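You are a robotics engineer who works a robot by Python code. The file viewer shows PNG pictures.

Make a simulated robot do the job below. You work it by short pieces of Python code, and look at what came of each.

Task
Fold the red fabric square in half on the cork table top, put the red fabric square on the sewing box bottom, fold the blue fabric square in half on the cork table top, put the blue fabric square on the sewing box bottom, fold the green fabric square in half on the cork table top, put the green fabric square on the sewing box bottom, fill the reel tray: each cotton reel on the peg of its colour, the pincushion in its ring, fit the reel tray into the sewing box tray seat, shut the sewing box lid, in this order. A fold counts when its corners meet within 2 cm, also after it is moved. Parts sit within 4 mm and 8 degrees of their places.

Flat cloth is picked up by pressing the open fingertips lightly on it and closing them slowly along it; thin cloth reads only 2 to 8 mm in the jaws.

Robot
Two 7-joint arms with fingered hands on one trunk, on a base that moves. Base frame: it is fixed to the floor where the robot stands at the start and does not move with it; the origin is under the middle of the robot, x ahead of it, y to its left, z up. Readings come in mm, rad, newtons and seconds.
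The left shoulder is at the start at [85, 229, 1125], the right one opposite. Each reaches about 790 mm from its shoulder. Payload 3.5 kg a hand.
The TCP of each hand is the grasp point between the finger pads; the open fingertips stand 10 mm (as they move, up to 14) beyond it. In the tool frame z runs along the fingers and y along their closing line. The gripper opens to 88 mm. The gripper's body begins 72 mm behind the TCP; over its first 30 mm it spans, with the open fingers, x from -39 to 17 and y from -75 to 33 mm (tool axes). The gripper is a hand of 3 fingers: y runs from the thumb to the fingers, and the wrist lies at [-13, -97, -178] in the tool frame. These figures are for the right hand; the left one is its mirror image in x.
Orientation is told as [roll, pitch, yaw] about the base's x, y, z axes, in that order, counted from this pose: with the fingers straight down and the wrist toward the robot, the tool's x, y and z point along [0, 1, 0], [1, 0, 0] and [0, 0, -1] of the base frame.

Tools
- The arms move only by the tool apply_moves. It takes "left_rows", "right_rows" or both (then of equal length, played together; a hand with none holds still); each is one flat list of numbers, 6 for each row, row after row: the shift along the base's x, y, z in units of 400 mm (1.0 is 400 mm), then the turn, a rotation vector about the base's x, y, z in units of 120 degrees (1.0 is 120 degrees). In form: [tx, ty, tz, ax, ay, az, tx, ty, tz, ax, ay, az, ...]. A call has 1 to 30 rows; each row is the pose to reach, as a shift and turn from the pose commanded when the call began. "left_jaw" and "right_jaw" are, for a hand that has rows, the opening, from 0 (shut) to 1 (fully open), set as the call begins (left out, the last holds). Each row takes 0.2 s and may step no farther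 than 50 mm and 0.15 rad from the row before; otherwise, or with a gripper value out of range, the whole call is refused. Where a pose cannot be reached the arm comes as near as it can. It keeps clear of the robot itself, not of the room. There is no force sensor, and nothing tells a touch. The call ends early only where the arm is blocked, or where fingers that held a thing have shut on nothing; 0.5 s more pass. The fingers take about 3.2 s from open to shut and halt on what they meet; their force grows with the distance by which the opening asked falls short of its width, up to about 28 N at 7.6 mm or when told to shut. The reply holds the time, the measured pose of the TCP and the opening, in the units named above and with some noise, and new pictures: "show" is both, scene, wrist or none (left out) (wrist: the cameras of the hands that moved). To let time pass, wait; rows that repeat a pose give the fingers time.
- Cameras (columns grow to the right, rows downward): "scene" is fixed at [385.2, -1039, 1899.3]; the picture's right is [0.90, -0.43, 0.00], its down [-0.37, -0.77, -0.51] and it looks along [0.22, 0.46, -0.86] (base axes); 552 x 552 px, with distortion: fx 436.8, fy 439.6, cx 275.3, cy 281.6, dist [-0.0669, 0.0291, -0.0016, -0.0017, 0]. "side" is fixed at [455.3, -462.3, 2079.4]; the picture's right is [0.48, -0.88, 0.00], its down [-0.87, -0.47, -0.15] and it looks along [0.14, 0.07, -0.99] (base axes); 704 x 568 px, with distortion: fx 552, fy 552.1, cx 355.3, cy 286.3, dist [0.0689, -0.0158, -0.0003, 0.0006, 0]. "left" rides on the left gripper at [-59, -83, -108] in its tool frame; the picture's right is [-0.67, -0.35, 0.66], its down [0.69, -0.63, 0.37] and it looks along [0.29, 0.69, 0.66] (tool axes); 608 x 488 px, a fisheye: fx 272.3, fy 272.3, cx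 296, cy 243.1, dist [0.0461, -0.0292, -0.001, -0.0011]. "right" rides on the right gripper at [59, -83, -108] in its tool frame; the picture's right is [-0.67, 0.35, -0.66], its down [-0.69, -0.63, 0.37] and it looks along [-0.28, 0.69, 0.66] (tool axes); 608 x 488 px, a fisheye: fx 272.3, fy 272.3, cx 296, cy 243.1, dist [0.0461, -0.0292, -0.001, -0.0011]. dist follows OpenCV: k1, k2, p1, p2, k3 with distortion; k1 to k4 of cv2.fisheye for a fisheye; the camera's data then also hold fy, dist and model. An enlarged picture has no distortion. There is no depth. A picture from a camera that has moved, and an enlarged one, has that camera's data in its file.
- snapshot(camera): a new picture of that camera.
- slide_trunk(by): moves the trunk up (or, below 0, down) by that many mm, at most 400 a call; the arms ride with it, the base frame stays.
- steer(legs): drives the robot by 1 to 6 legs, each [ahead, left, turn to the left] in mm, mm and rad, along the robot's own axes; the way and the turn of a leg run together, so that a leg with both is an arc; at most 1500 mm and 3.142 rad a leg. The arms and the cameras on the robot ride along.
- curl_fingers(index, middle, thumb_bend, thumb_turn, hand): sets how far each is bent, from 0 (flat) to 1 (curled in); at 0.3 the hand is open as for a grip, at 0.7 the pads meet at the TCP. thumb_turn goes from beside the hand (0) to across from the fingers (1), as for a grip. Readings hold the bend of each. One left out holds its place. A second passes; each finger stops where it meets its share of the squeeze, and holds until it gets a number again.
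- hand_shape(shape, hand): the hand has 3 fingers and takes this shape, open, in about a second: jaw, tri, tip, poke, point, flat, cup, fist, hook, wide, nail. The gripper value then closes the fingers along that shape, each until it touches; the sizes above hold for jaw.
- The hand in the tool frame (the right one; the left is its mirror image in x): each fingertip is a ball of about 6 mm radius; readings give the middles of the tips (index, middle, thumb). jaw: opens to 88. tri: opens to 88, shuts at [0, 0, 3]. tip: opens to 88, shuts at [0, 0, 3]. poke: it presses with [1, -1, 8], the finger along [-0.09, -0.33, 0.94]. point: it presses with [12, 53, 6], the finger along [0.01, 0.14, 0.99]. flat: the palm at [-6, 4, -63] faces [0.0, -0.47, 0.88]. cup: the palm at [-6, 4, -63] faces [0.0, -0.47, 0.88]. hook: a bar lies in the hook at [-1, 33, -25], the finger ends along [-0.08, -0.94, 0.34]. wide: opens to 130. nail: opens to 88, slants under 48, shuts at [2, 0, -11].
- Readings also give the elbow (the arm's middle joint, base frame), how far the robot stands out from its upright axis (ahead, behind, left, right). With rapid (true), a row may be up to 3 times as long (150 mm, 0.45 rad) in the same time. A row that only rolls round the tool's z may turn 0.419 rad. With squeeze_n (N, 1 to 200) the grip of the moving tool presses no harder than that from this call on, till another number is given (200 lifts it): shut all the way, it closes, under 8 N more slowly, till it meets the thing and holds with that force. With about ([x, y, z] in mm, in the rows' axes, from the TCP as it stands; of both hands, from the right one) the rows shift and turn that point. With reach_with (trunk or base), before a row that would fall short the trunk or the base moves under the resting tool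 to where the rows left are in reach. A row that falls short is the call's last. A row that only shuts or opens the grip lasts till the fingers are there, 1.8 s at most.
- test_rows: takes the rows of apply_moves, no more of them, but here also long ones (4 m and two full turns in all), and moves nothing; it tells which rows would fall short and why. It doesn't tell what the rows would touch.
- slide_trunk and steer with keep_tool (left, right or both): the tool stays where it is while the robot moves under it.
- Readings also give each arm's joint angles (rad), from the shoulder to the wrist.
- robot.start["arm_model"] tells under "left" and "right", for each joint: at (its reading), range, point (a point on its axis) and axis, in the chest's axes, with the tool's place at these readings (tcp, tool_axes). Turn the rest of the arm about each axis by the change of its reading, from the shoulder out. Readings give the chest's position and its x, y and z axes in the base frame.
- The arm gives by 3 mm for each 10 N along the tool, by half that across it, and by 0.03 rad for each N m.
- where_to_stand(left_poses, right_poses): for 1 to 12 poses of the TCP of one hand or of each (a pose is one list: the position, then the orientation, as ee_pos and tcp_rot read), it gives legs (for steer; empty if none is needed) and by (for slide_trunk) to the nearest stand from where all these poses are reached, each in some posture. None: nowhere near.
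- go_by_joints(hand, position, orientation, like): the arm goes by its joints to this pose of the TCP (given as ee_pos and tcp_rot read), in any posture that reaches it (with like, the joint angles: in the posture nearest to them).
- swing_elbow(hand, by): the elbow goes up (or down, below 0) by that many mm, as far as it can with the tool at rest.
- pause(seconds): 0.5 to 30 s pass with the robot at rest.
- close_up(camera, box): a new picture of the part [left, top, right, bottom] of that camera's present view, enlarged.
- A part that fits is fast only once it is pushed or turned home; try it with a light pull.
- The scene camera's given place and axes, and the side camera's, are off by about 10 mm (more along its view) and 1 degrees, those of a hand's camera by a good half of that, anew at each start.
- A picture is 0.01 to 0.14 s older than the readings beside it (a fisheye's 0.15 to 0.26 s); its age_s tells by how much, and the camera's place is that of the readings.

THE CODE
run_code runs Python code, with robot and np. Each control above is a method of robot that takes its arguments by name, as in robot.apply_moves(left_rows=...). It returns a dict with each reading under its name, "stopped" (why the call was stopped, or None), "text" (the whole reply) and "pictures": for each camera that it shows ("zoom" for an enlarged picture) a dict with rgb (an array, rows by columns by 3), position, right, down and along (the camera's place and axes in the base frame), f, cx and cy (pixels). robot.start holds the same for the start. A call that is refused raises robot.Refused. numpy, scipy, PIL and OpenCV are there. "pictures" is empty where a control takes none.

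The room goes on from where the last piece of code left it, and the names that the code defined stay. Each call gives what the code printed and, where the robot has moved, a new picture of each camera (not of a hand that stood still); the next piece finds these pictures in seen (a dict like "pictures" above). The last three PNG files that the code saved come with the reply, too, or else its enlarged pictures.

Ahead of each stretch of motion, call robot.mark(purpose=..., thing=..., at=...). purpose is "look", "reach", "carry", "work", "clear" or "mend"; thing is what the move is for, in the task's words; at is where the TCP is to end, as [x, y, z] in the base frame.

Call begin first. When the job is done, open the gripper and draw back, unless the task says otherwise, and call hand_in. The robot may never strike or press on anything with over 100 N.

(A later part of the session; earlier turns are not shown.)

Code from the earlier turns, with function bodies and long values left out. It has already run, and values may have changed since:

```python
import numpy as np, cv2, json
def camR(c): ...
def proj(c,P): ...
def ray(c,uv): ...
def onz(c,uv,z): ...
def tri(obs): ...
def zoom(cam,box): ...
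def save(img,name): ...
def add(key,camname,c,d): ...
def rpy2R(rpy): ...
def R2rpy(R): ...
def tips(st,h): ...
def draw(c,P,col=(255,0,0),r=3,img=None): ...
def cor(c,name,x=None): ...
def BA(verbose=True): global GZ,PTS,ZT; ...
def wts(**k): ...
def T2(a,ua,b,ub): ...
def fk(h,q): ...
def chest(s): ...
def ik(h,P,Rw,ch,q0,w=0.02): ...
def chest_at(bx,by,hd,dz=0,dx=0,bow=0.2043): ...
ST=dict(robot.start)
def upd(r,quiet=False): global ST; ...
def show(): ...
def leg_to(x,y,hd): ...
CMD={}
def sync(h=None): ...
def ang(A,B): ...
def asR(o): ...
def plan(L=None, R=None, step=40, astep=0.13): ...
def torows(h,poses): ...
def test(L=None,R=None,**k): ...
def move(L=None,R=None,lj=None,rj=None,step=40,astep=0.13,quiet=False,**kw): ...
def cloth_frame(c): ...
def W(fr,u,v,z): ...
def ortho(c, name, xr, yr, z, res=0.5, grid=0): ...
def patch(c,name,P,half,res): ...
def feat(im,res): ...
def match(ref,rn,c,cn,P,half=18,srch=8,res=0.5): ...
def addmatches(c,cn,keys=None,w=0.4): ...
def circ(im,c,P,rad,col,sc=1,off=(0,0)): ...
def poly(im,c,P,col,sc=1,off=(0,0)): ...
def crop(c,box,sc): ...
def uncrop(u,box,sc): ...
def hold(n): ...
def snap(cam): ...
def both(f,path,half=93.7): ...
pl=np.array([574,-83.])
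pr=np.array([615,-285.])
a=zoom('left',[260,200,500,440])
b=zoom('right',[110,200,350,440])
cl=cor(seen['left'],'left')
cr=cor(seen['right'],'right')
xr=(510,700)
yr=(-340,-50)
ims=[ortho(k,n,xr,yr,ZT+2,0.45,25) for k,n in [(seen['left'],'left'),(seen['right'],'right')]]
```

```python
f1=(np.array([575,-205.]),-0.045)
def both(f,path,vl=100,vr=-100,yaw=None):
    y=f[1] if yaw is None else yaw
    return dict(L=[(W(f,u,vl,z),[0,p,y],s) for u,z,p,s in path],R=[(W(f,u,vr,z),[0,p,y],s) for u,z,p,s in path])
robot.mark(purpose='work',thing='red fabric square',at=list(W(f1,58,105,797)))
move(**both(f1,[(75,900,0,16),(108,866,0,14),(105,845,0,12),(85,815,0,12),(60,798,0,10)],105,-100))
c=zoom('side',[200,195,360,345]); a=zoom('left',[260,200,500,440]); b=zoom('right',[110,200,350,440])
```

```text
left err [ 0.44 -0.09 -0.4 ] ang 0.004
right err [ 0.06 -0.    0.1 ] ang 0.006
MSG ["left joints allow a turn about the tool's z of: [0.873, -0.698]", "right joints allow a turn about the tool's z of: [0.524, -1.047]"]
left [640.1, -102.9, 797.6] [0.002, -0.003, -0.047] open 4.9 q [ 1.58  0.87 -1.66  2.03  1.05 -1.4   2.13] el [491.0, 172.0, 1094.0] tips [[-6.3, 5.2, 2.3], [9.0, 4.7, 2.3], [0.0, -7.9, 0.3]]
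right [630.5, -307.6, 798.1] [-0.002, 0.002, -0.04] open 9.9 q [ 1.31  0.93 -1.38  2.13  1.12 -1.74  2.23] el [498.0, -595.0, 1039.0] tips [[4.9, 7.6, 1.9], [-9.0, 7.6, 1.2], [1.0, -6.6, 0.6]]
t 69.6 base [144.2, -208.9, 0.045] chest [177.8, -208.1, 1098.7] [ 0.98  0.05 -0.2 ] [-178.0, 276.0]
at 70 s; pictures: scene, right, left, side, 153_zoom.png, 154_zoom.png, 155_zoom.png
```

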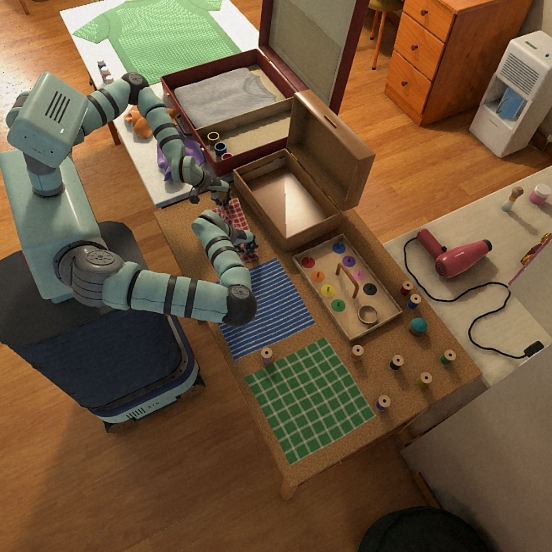

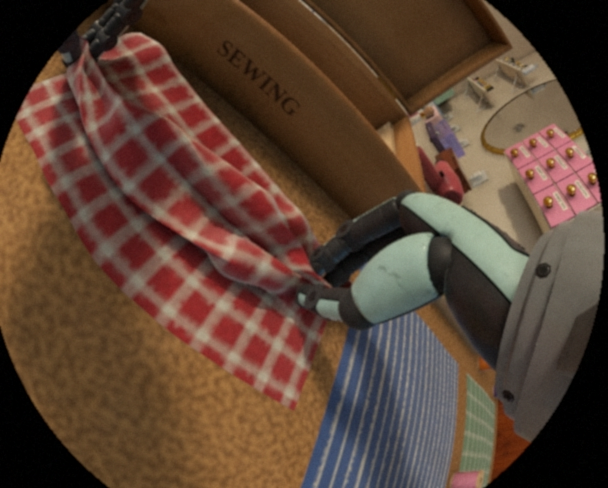

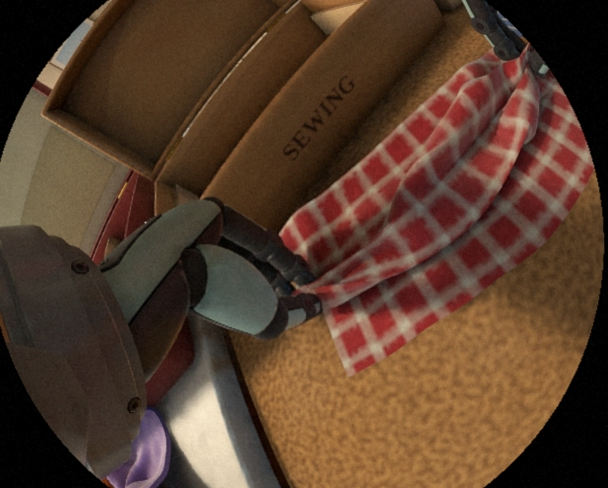

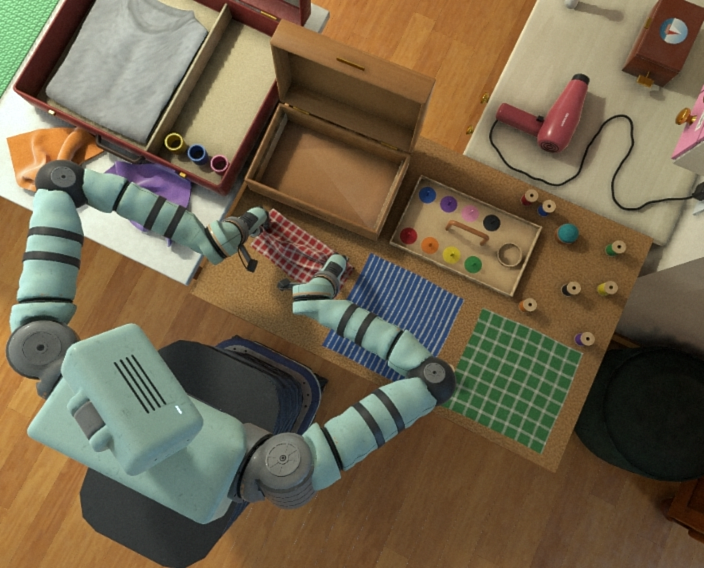

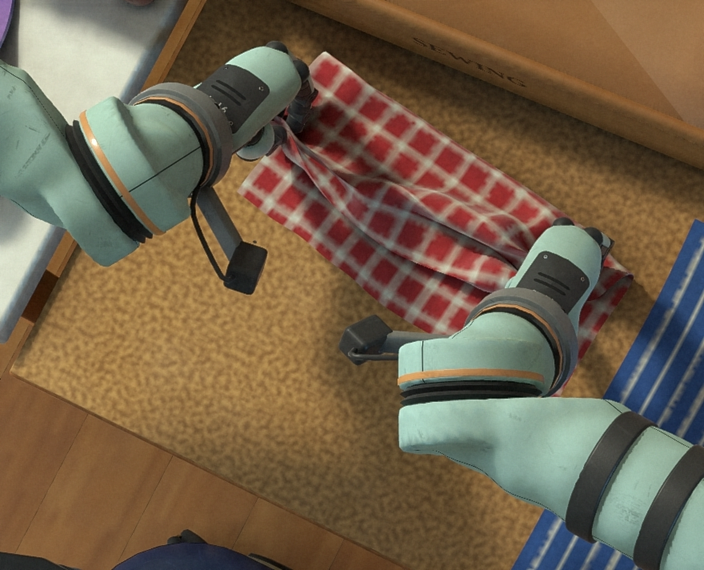

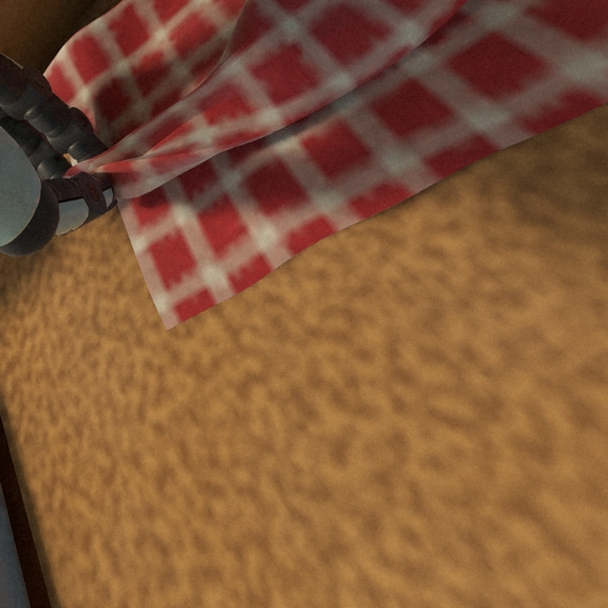

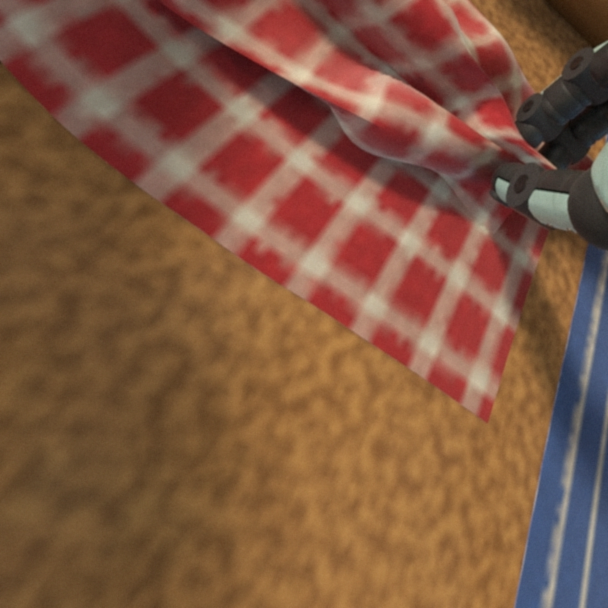

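```python
move(**both(f1,[(52,801,0,6),(48,794,0,6)],105,-100),quiet=True)
robot.mark(purpose='clear',thing='red fabric square',at=list(W(f1,24,105,850)))
move(**both(f1,[(25,794,0,2.8)],105,-100),lj=0.6,rj=0.6)
c=zoom('side',[200,195,360,345]); a=zoom('left',[230,200,420,420]); b=zoom('right',[180,200,380,420])
```

```text
left err [ 0.33 -0.03  0.  ] ang 0.004
right err [ 0.05 -0.04  0.2 ] ang 0.006
MSG ["left joints allow a turn about the tool's z of: [0.873, -0.698]", "right joints allow a turn about the tool's z of: [0.524, -1.047]"]
left err [ 0.   -0.17 -0.5 ] ang 0.006
right err [ 0.72  0.12 -0.1 ] ang 0.006
MSG ["left joints allow a turn about the tool's z of: [1.047, -0.524]", "right joints allow a turn about the tool's z of: [0.349, -1.222]"]
left [604.7, -101.4, 793.5] [0.002, -0.005, -0.047] open 53.4 q [ 1.56  0.88 -1.68  2.15  1.03 -1.51  2.24] el [487.0, 179.0, 1087.0] tips [[-4.4, 32.0, 3.2], [9.6, 31.7, 4.0], [-0.2, -33.1, 2.6]]
right [596.2, -305.9, 793.9] [-0.002, 0.002, -0.04] open 51.5 q [ 1.28  0.92 -1.41  2.24  1.12 -1.85  2.35] el [495.0, -596.0, 1030.0] tips [[5.3, 32.5, 2.6], [-8.7, 32.3, 3.5], [-0.2, -33.5, 3.6]]
t 73.2 base [144.2, -208.9, 0.045] chest [177.5, -208.1, 1098.7] [ 0.98  0.05 -0.2 ] [-178.0, 276.0]
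at 73 s; pictures: scene, right, left, side, 159_zoom.png, 160_zoom.png, 161_zoom.png
```

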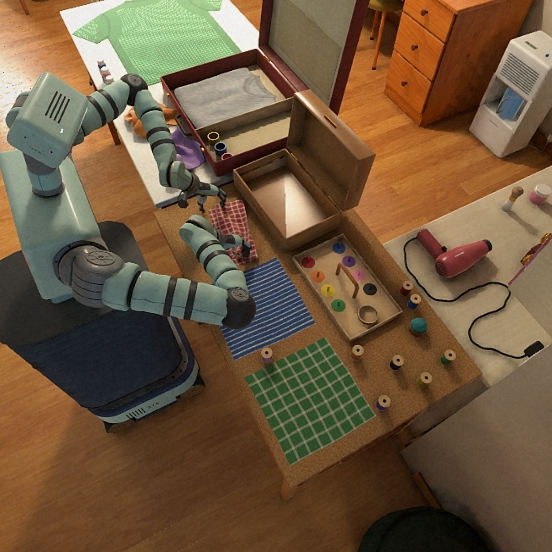

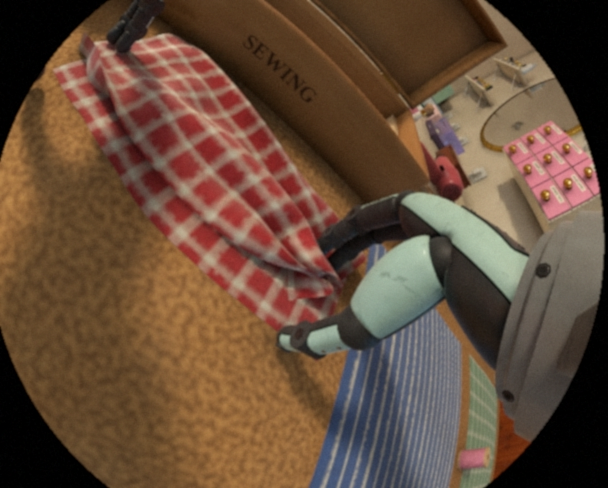

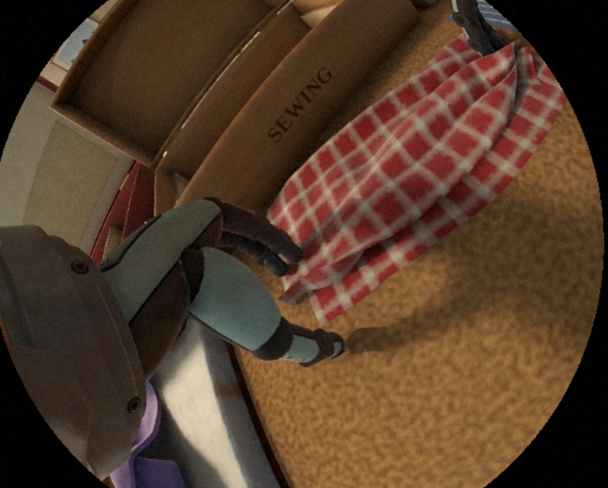

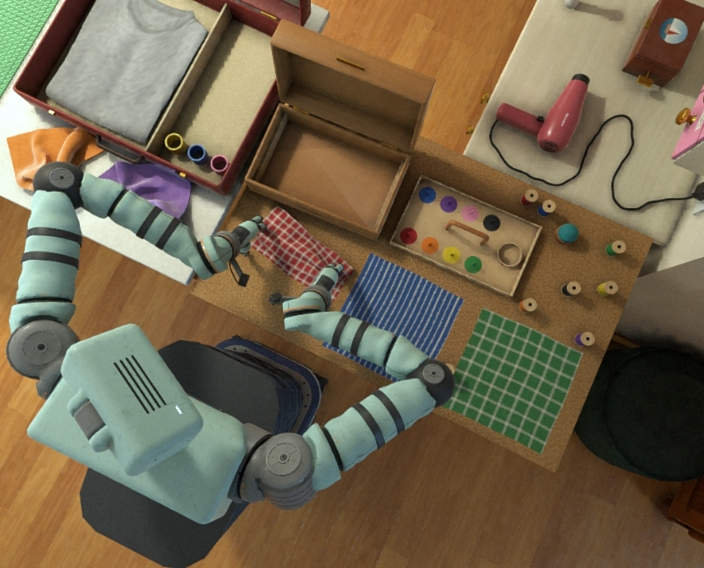

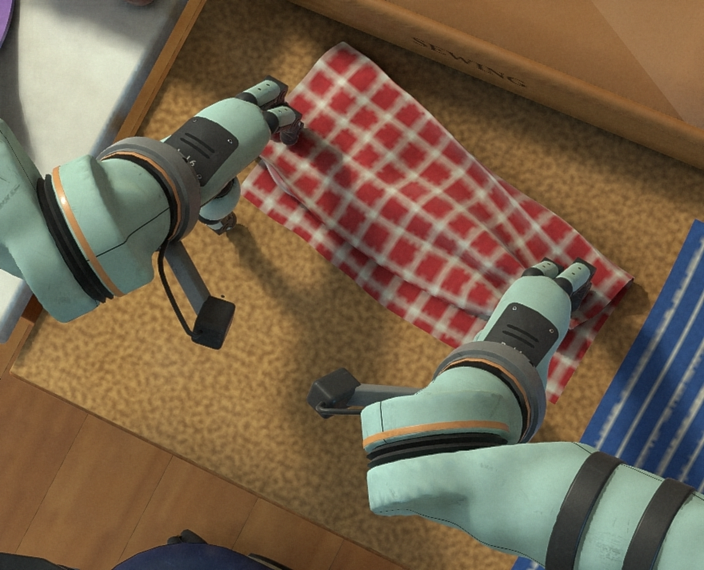

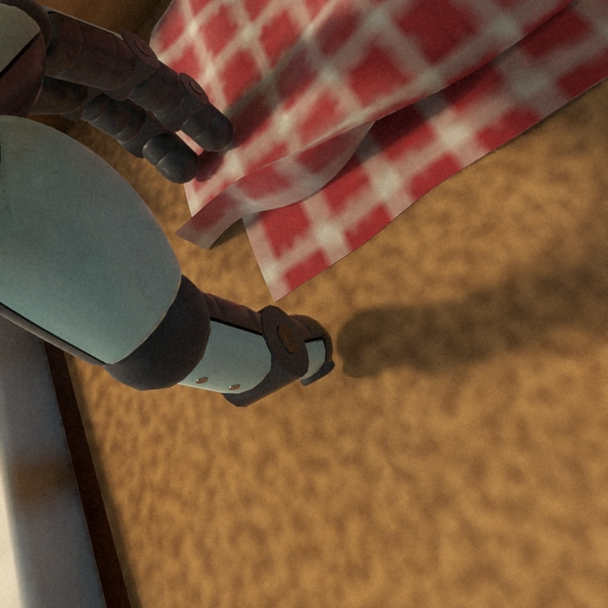

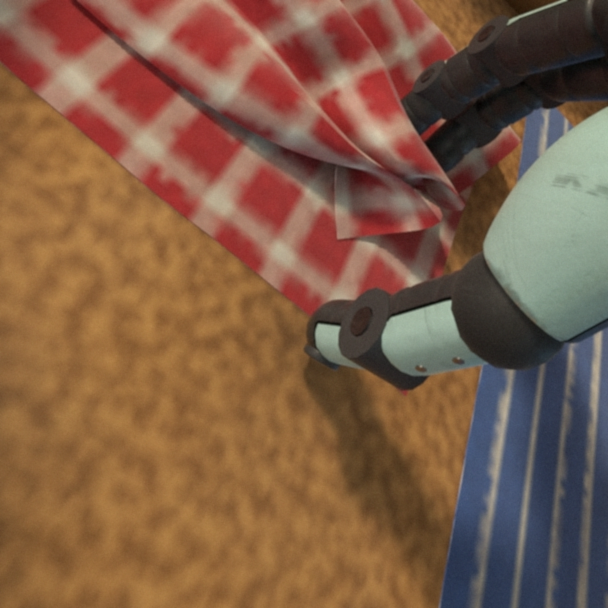

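```python
a=zoom('left',[262,245,362,345]); b=zoom('right',[265,240,365,340]); c1=zoom('right',[45,15,135,105]); c2=zoom('left',[480,25,580,125])
save(np.hstack([a['rgb'],c1['rgb']]),'a0.png'); save(np.hstack([b['rgb'],c2['rgb']]),'a1.png')
s=zoom('scene',[190,185,280,275]); save(s['rgb'],'a2.png')
```

```text
at 73 s; pictures: a0.png, a1.png, a2.png
```

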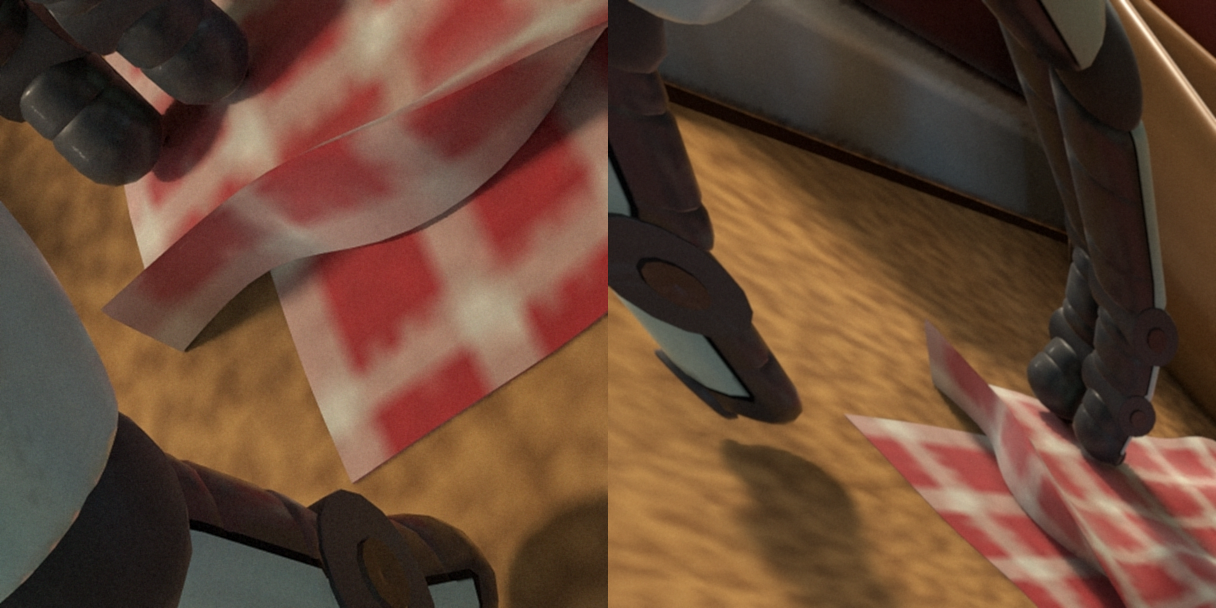

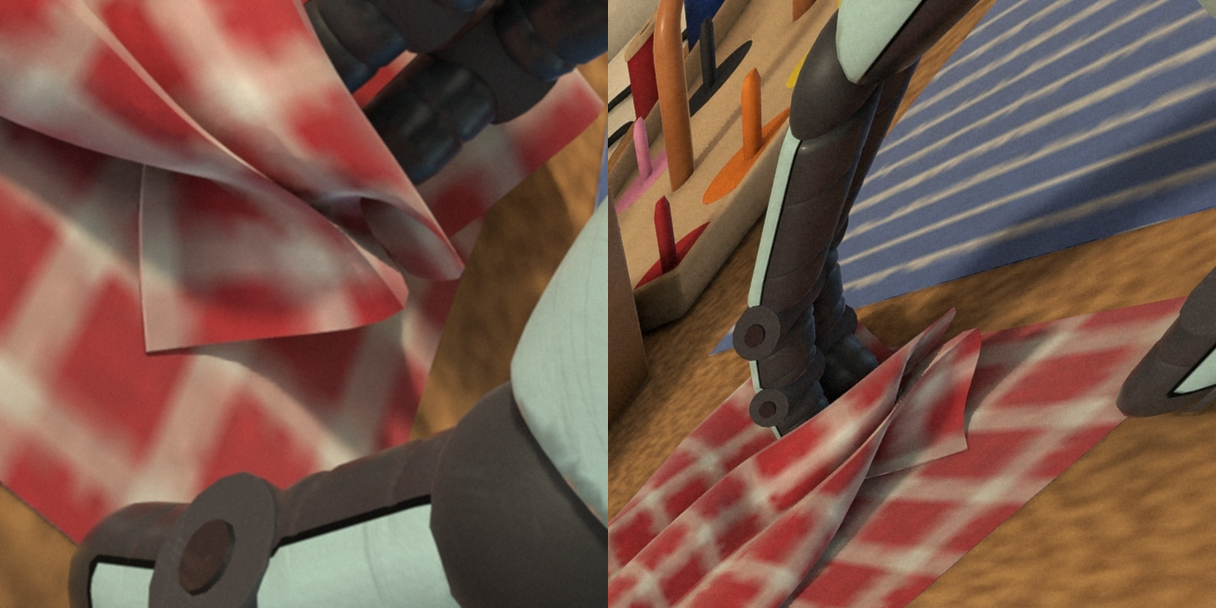

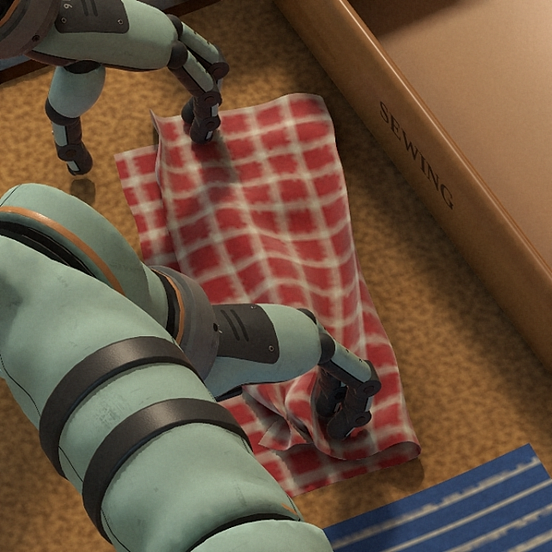

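```python
def T(c1_,n1,u1,c2_,n2,u2): return tri([(cor(c1_,n1),u1),(cor(c2_,n2),u2)])
print('Lcorner',T(a,'left',(186,351),c1,'right',(327,386)))
print('Lflap',T(a,'left',(104,311),c1,'right',(317,320)))
print('Lbottom',T(a,'left',(354,483),c1,'right',(238,415)))
print('Rcorner',T(b,'right',(147,352),c2,'left',(359,450)))
print('Rraised',T(b,'right',(406,305),c2,'left',(370,330)))
print('Rpleat',T(b,'right',(463,270),c2,'left',(347,310)))
print(onz(cor(a,'left'),[(270,270),(380,242),(470,200)],ZT+3))
print(onz(cor(b,'right'),[(143,167),(405,440),(460,280)],ZT+3))
xr=(540,730);yr=(-350,-60)
save(ortho(s,'scene',xr,yr,ZT+4,0.35,25),'a0.png')
```

```text
Lcorner (array([616.4 , -82.99, 779.27]), array([0.57, 0.57]))
Lflap (array([614.99, -85.63, 795.59]), array([0.47, 0.47]))
Lbottom (array([589.42, -94.35, 780.11]), array([0.53, 0.53]))
Rcorner (array([ 589.84, -302.53,  778.02]), array([0.56, 0.56]))
Rraised (array([ 604.19, -319.94,  793.86]), array([1.04, 1.04]))
Rpleat (array([ 612.29, -324.73,  795.98]), array([0.79, 0.79]))
[[ 613.19  -98.55  782.17]
 [ 605.77 -111.05  782.17]
 [ 601.83 -121.52  782.17]]
[[ 605.11 -291.3   782.17]
 [ 601.38 -335.92  782.17]
 [ 626.36 -337.92  782.17]]
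at 73 s; pictures: a0.png
```

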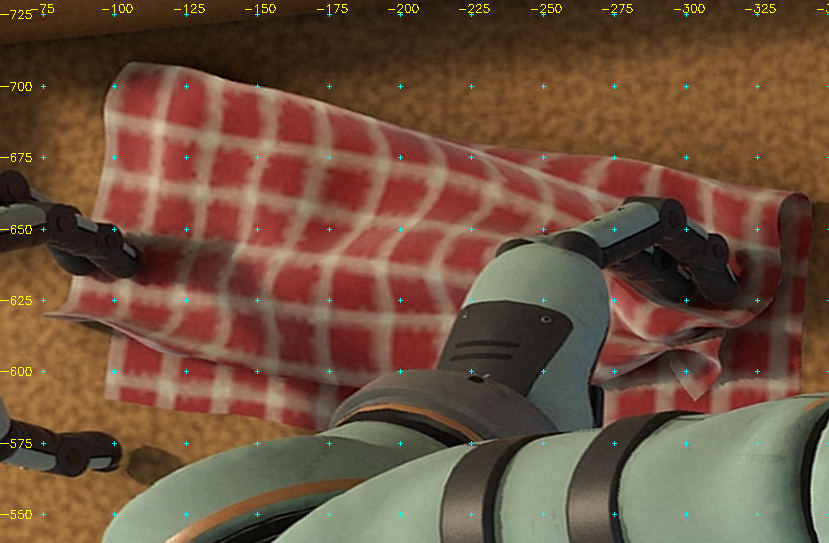

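```python
robot.mark(purpose='mend',thing='red fabric square',at=[614,-97,793.5])
move(L=[([609,-99,793.8],[0,0,-0.2],3),([613,-98,793.8],None,3),(None,None),(None,None)],R=[([598,-305,808],None,8),([597,-304,825],None,10),(None,None),(None,None)],lj=0.3,quiet=True)
move(L=hold(5),lj=0.0,quiet=True)
robot.mark(purpose='mend',thing='red fabric square',at=[597,-304,789])
r=upd(robot.hand_shape(shape='poke',hand='right'))
a=zoom('left',[262,245,362,345]); b=zoom('right',[230,230,370,370]); c1=zoom('right',[45,15,145,115])
```

```text
left err [ 0.2 -0.3 -0.6] ang 0.006
right err [ 0.5  0.  -0.4] ang 0.006
MSG ["left joints allow a turn about the tool's z of: [0.873, -0.698]", "right joints allow a turn about the tool's z of: [0.349, -5.76]"]
left err [ 0.4  0.  -0.3] ang 0.006
MSG ["left joints allow a turn about the tool's z of: [0.873, -0.698]"]
left [613.4, -98.0, 793.6] [0.004, -0.002, -0.204] open 0.0 q [ 1.57  0.94 -1.7   2.13  0.95 -1.31  2.01] el [480.0, 191.0, 1095.0] tips [[-5.3, 1.3, 2.6], [8.8, -0.2, 4.6], [-0.1, -9.1, 4.7]]
right [597.5, -304.0, 824.5] [-0.002, 0.002, -0.04] open 0.0 q [ 1.36  0.95 -1.39  2.28  1.23 -1.88  2.38] el [501.0, -596.0, 1053.0] tips [[1.3, 5.2, 4.1], [-6.7, -2.0, -38.4], [10.1, 1.1, -31.1]]
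t 79.0 base [144.2, -208.9, 0.045] chest [177.8, -208.0, 1098.2] [ 0.98  0.05 -0.2 ] [-178.0, 276.0]
at 79 s; pictures: scene, right, left, side, 171_zoom.png, 172_zoom.png, 173_zoom.png
```

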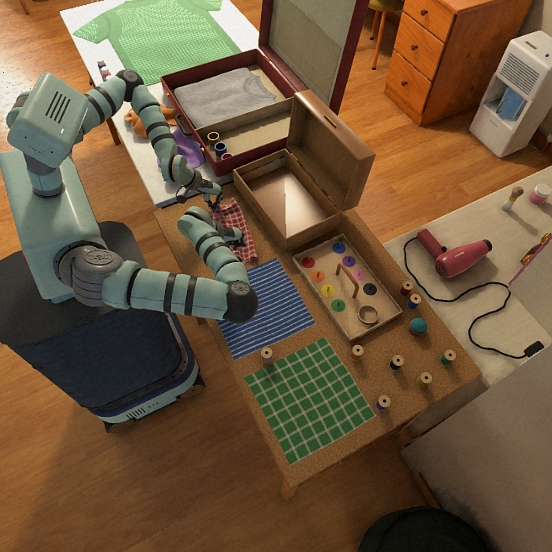

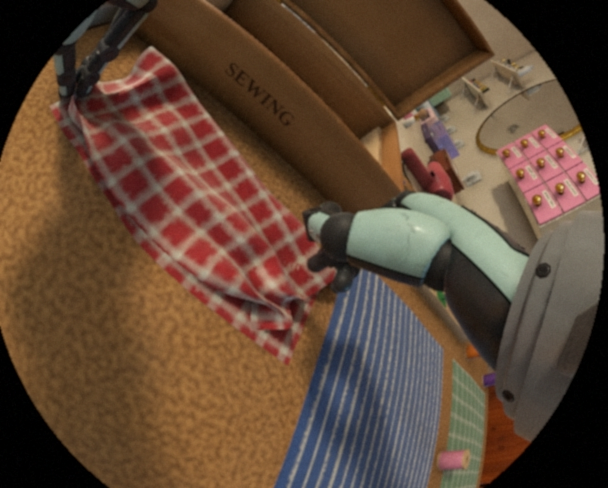

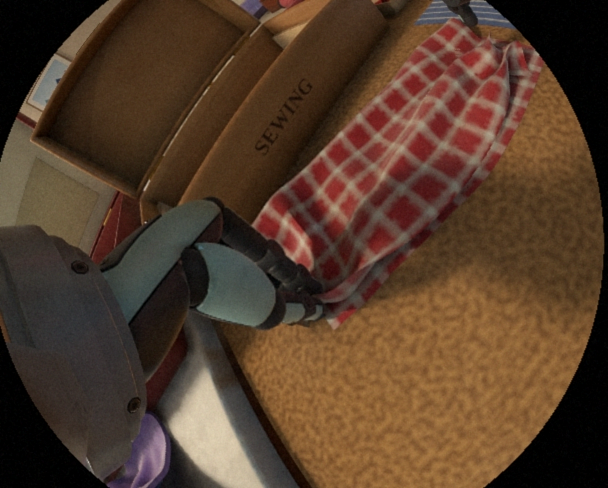

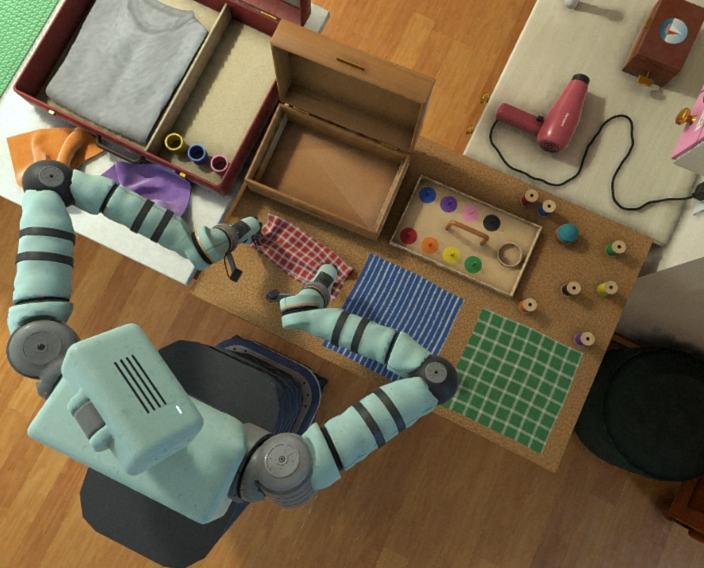

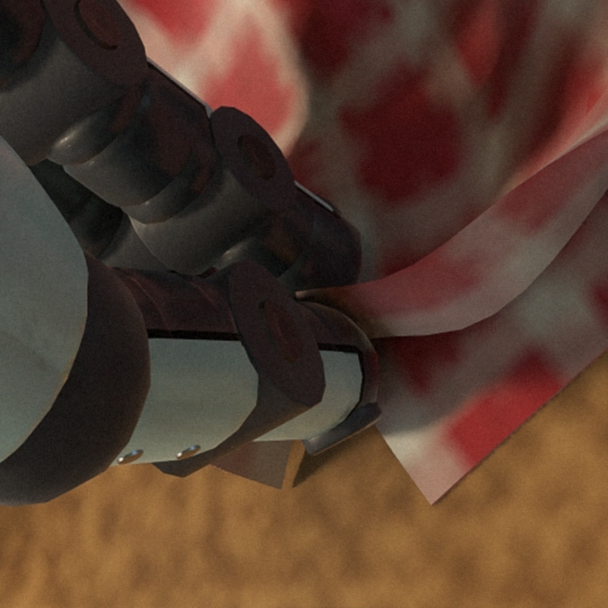

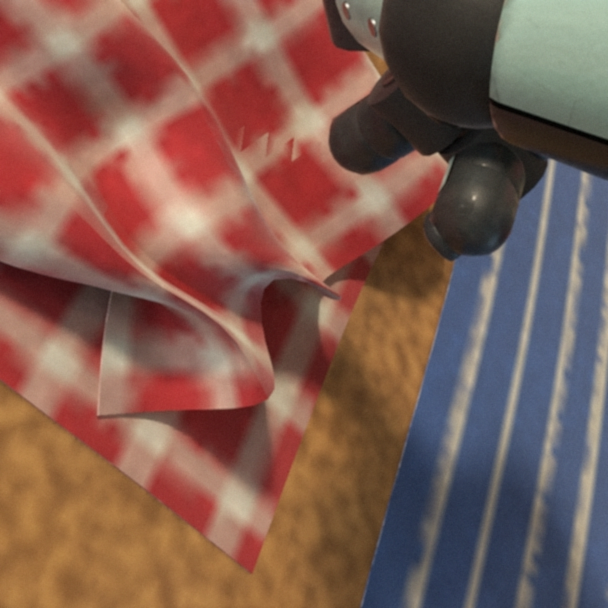

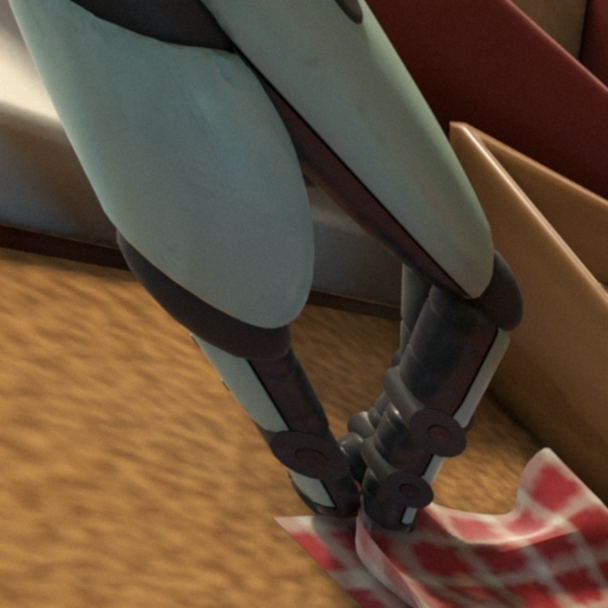

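```python
Rt,Rb=onz(cor(b,'right'),[(99,416),(251,573)],ZT+1.5); Lt,Lb=onz(cor(a,'left'),[(283,487),(433,504)],ZT+1.5)
print(Rt,Rb,Lt,Lb)
p0=np.array([Rt[0]+7.5-5.2,Rt[1]-1-1.1]); d=(Rb-Rt)[:2]+[3,2]
dl=(Lb-Lt)[:2]+[2,2]; l0=CMD['left'][0][:2]
print(p0,d,dl)
move(R=[([*p0,800],None,12),([*p0,789.7],None,4)],quiet=True)
move(R=[([*(p0+d),789.7],None,4)],L=[([*(l0+dl),796],None,4)])
a=zoom('left',[262,245,362,345]); b=zoom('right',[230,230,370,370]); c=zoom('side',[200,195,360,345])
```

```text
[ 573.81 -300.07  780.67] [ 568.14 -336.84  780.67] [604.44 -82.09 780.67] [590.2  -93.63 780.67]
[ 576.11 -302.17] [ -2.67 -34.77] [-12.24  -9.53]
right err [ 0.19 -0.33 -0.1 ] ang 0.006
MSG ["right joints allow a turn about the tool's z of: [0.349, -1.222]"]
left err [ 0.44 -0.37  0.1 ] ang 0.006
right err [ 0.46 -0.86 -0.4 ] ang 0.006
MSG ["left joints allow a turn about the tool's z of: [0.873, -0.698]", "right joints allow a turn about the tool's z of: [0.349, -1.222]"]
left [601.2, -107.9, 796.1] [0.004, -0.002, -0.204] open 0.0 q [ 1.57  0.91 -1.69  2.17  0.97 -1.37  2.06] el [484.0, 185.0, 1093.0] tips [[-5.3, 1.3, 2.6], [8.8, -0.2, 4.6], [-0.1, -9.1, 4.7]]
right [573.9, -337.8, 789.3] [-0.002, 0.002, -0.04] open 0.0 q [ 1.24  1.03 -1.44  2.35  1.05 -1.82  2.37] el [476.0, -626.0, 1035.0] tips [[2.4, -1.5, 1.9], [-8.1, -3.4, -39.5], [4.3, -3.5, -35.9]]
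t 83.0 base [144.2, -208.9, 0.045] chest [177.7, -208.3, 1098.2] [ 0.98  0.05 -0.2 ] [-178.0, 276.0]
at 83 s; pictures: scene, right, left, side, 177_zoom.png, 178_zoom.png, 179_zoom.png
```

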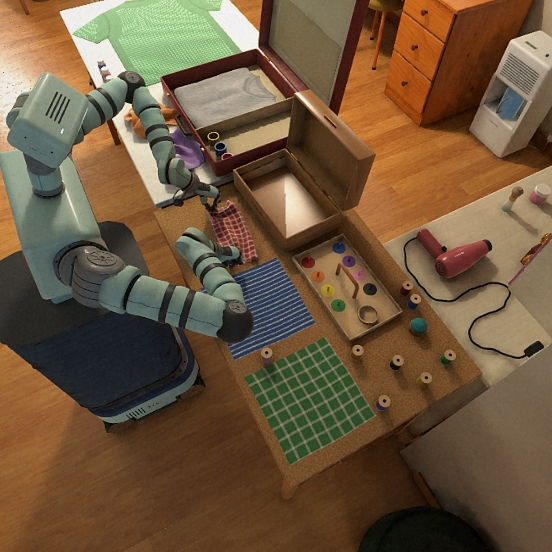

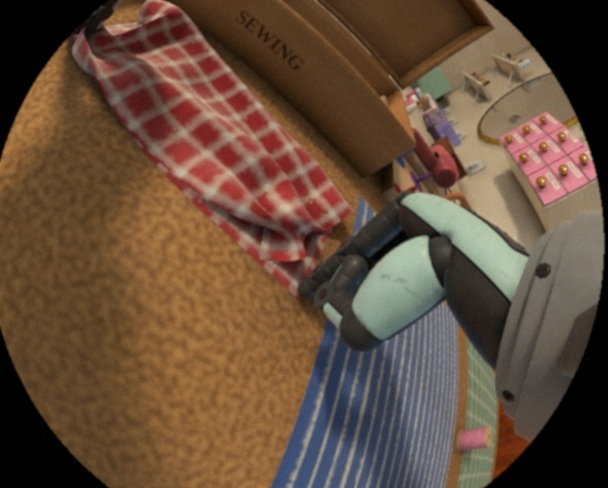

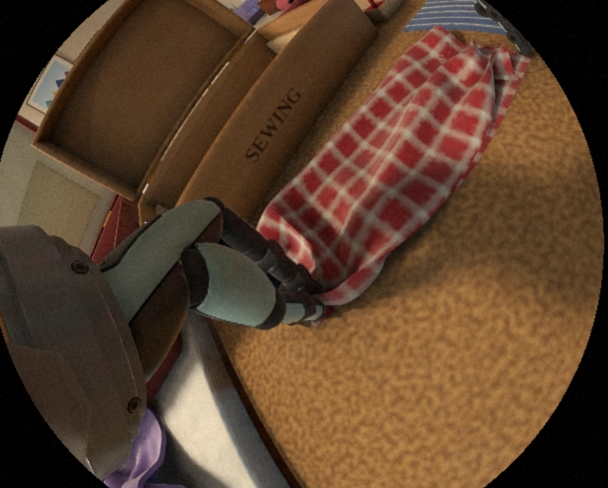

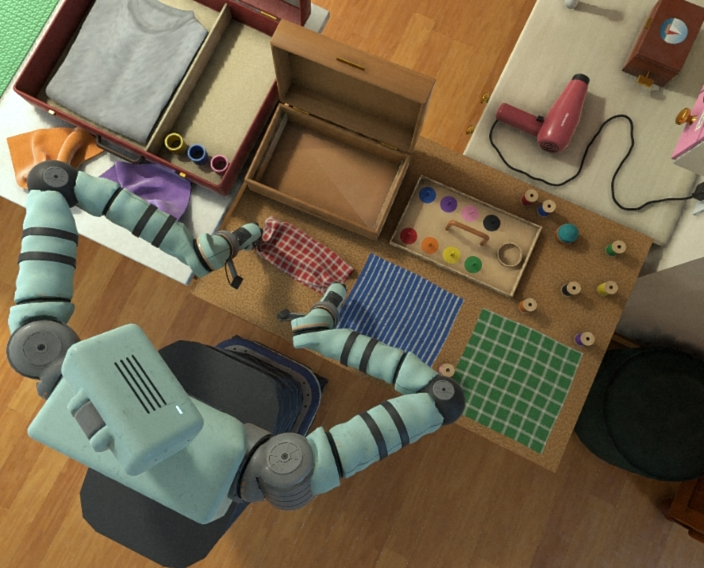

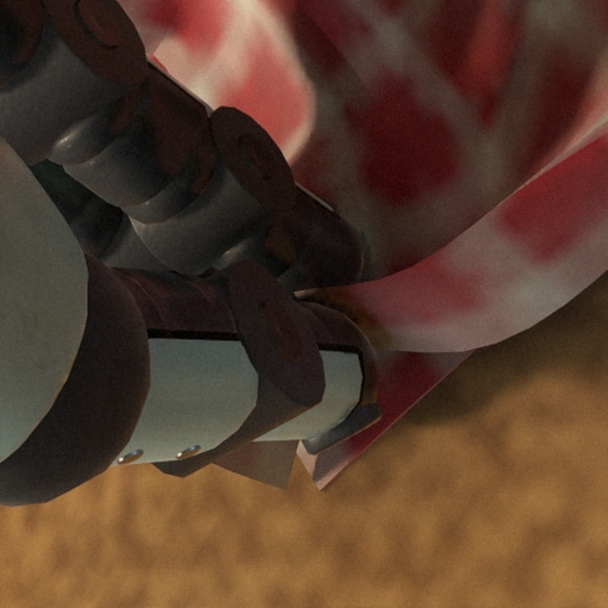

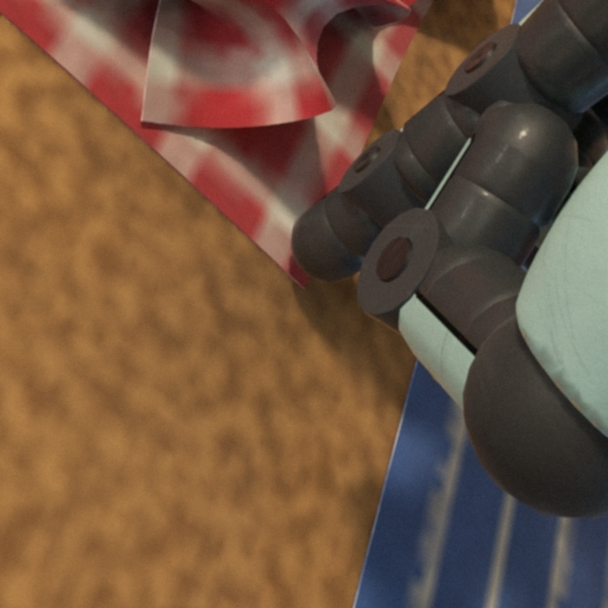

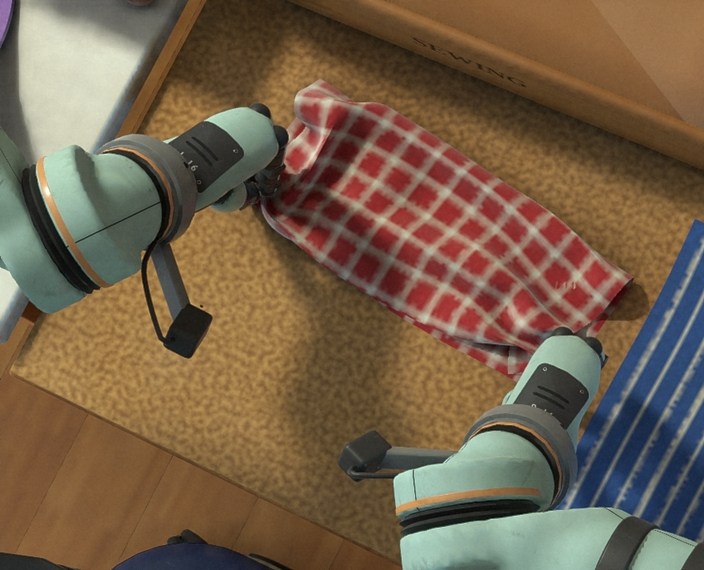

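```python
Rt,Rb,Re=onz(cor(b,'right'),[(142,124),(305,288),(160,0)],ZT+1); print(Rt,Rb,Re)
c2=zoom('left',[455,15,555,115])
tipoff=tips(ST,'right')[0]-np.array(ST['right_ee_pos']); print(tipoff)
p0=Rt[:2]+[7,-4]-tipoff[:2]
move(R=[([575,-336,806],None,9),([*(p0+[0,-4]),806],None,14),([*p0,795],None,6),([*p0,786.5],None,3)])
b=zoom('right',[250,240,350,340]); c2=zoom('left',[455,15,555,115])
```

```text
[ 571.23 -303.87  780.17] [ 568.47 -338.41  780.17] [ 590.78 -296.52  780.17]
[-1.41  2.45 -1.9 ]
right err [ 0.87 -0.27  2.3 ] ang 0.005
MSG ["right joints allow a turn about the tool's z of: [0.349, -1.222]"]
left [600.8, -107.7, 796.2] [0.004, -0.002, -0.204] open 0.0 q [ 1.57  0.91 -1.69  2.17  0.96 -1.37  2.06] el [484.0, 185.0, 1093.0] tips [[-5.3, 1.3, 2.6], [8.8, -0.2, 4.6], [-0.1, -9.1, 4.7]]
right [580.5, -310.6, 788.8] [0.0, -0.002, -0.04] open 0.0 q [ 1.28  0.94 -1.45  2.29  1.09 -1.87  2.41] el [492.0, -600.0, 1029.0] tips [[2.4, -1.7, 1.5], [-8.1, -3.4, -39.5], [4.3, -3.5, -35.9]]
t 85.1 base [144.2, -208.9, 0.045] chest [177.0, -208.1, 1098.6] [ 0.98  0.05 -0.2 ] [-178.0, 276.0]
at 85 s; pictures: scene, right, side, 181_zoom.png, 183_zoom.png, 184_zoom.png
```

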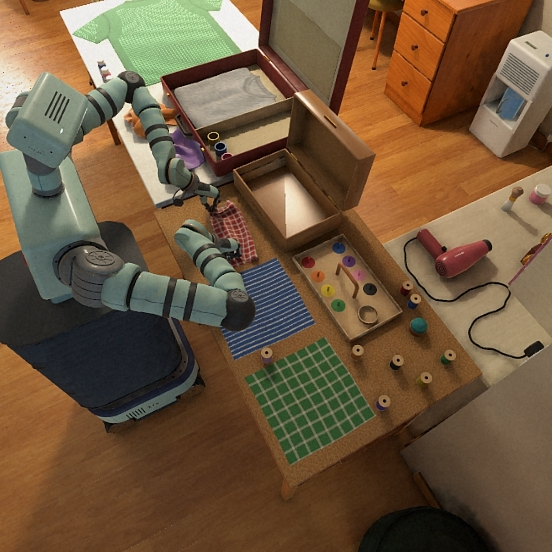

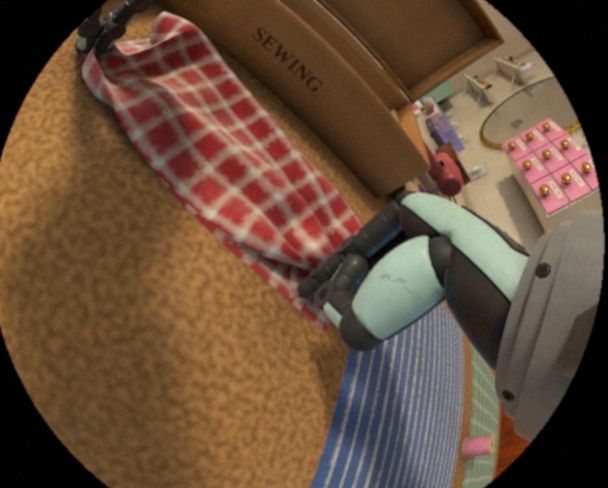

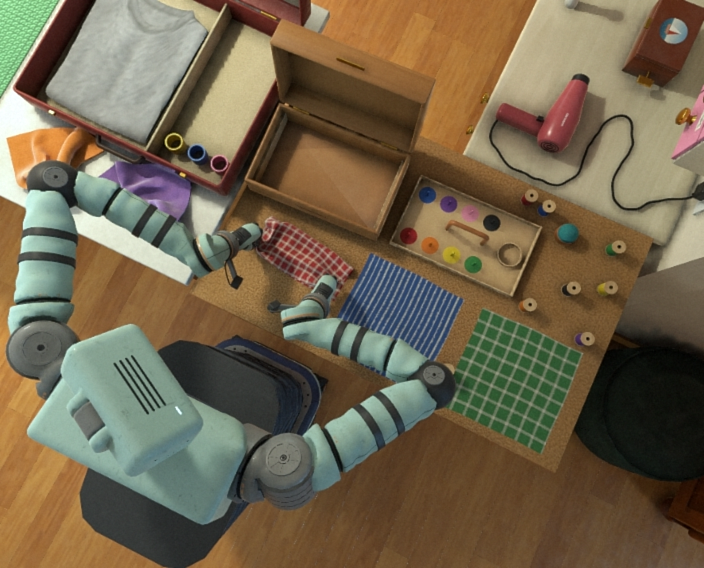

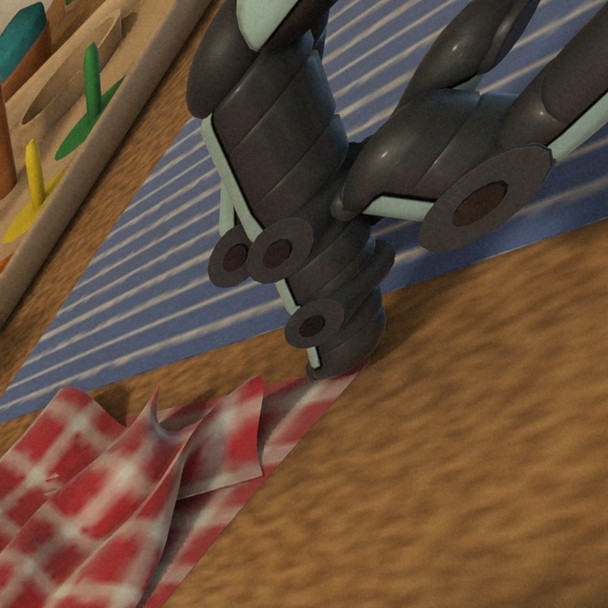

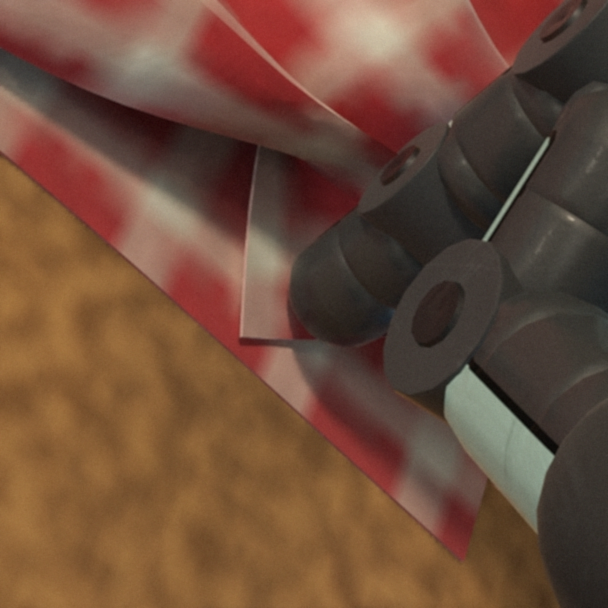

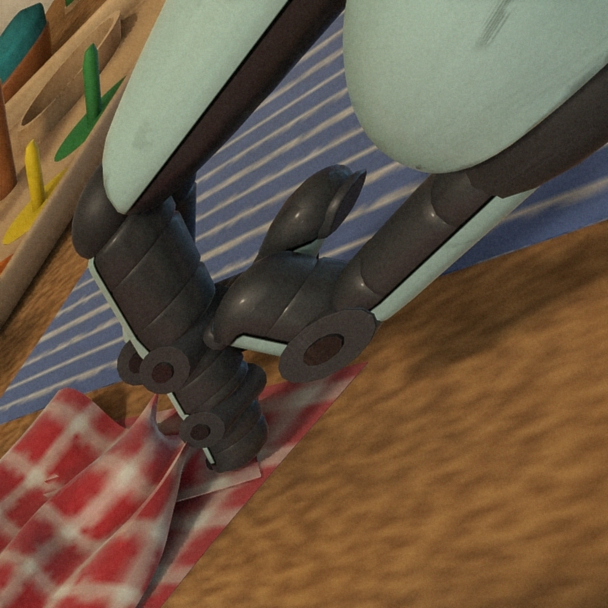

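```python
move(R=[([*(p0+[0,-2]),787.5],None,3),([*(p0+[1,-29]),787.5],None,3.5)])
b=zoom('right',[230,220,350,340]); c2=zoom('left',[455,15,555,115])
```

```text
right err [-0.03  0.93  1.8 ] ang 0.003
MSG ["right joints allow a turn about the tool's z of: [0.349, -1.047]"]
left [600.9, -108.0, 796.1] [0.004, -0.002, -0.204] open 0.0 q [ 1.57  0.91 -1.69  2.17  0.96 -1.37  2.06] el [484.0, 185.0, 1093.0] tips [[-5.3, 1.3, 2.6], [8.8, -0.2, 4.6], [-0.1, -9.1, 4.7]]
right [580.6, -338.4, 789.3] [0.002, -0.002, -0.045] open 0.0 q [ 1.24  1.04 -1.44  2.33  1.04 -1.79  2.35] el [476.0, -626.0, 1038.0] tips [[1.7, 0.2, 2.6], [-8.1, -3.4, -39.5], [5.1, -2.5, -34.3]]
t 87.2 base [144.2, -208.9, 0.045] chest [176.9, -208.0, 1098.4] [ 0.98  0.05 -0.2 ] [-178.0, 276.0]
at 87 s; pictures: scene, right, side, 187_zoom.png, 188_zoom.png
```

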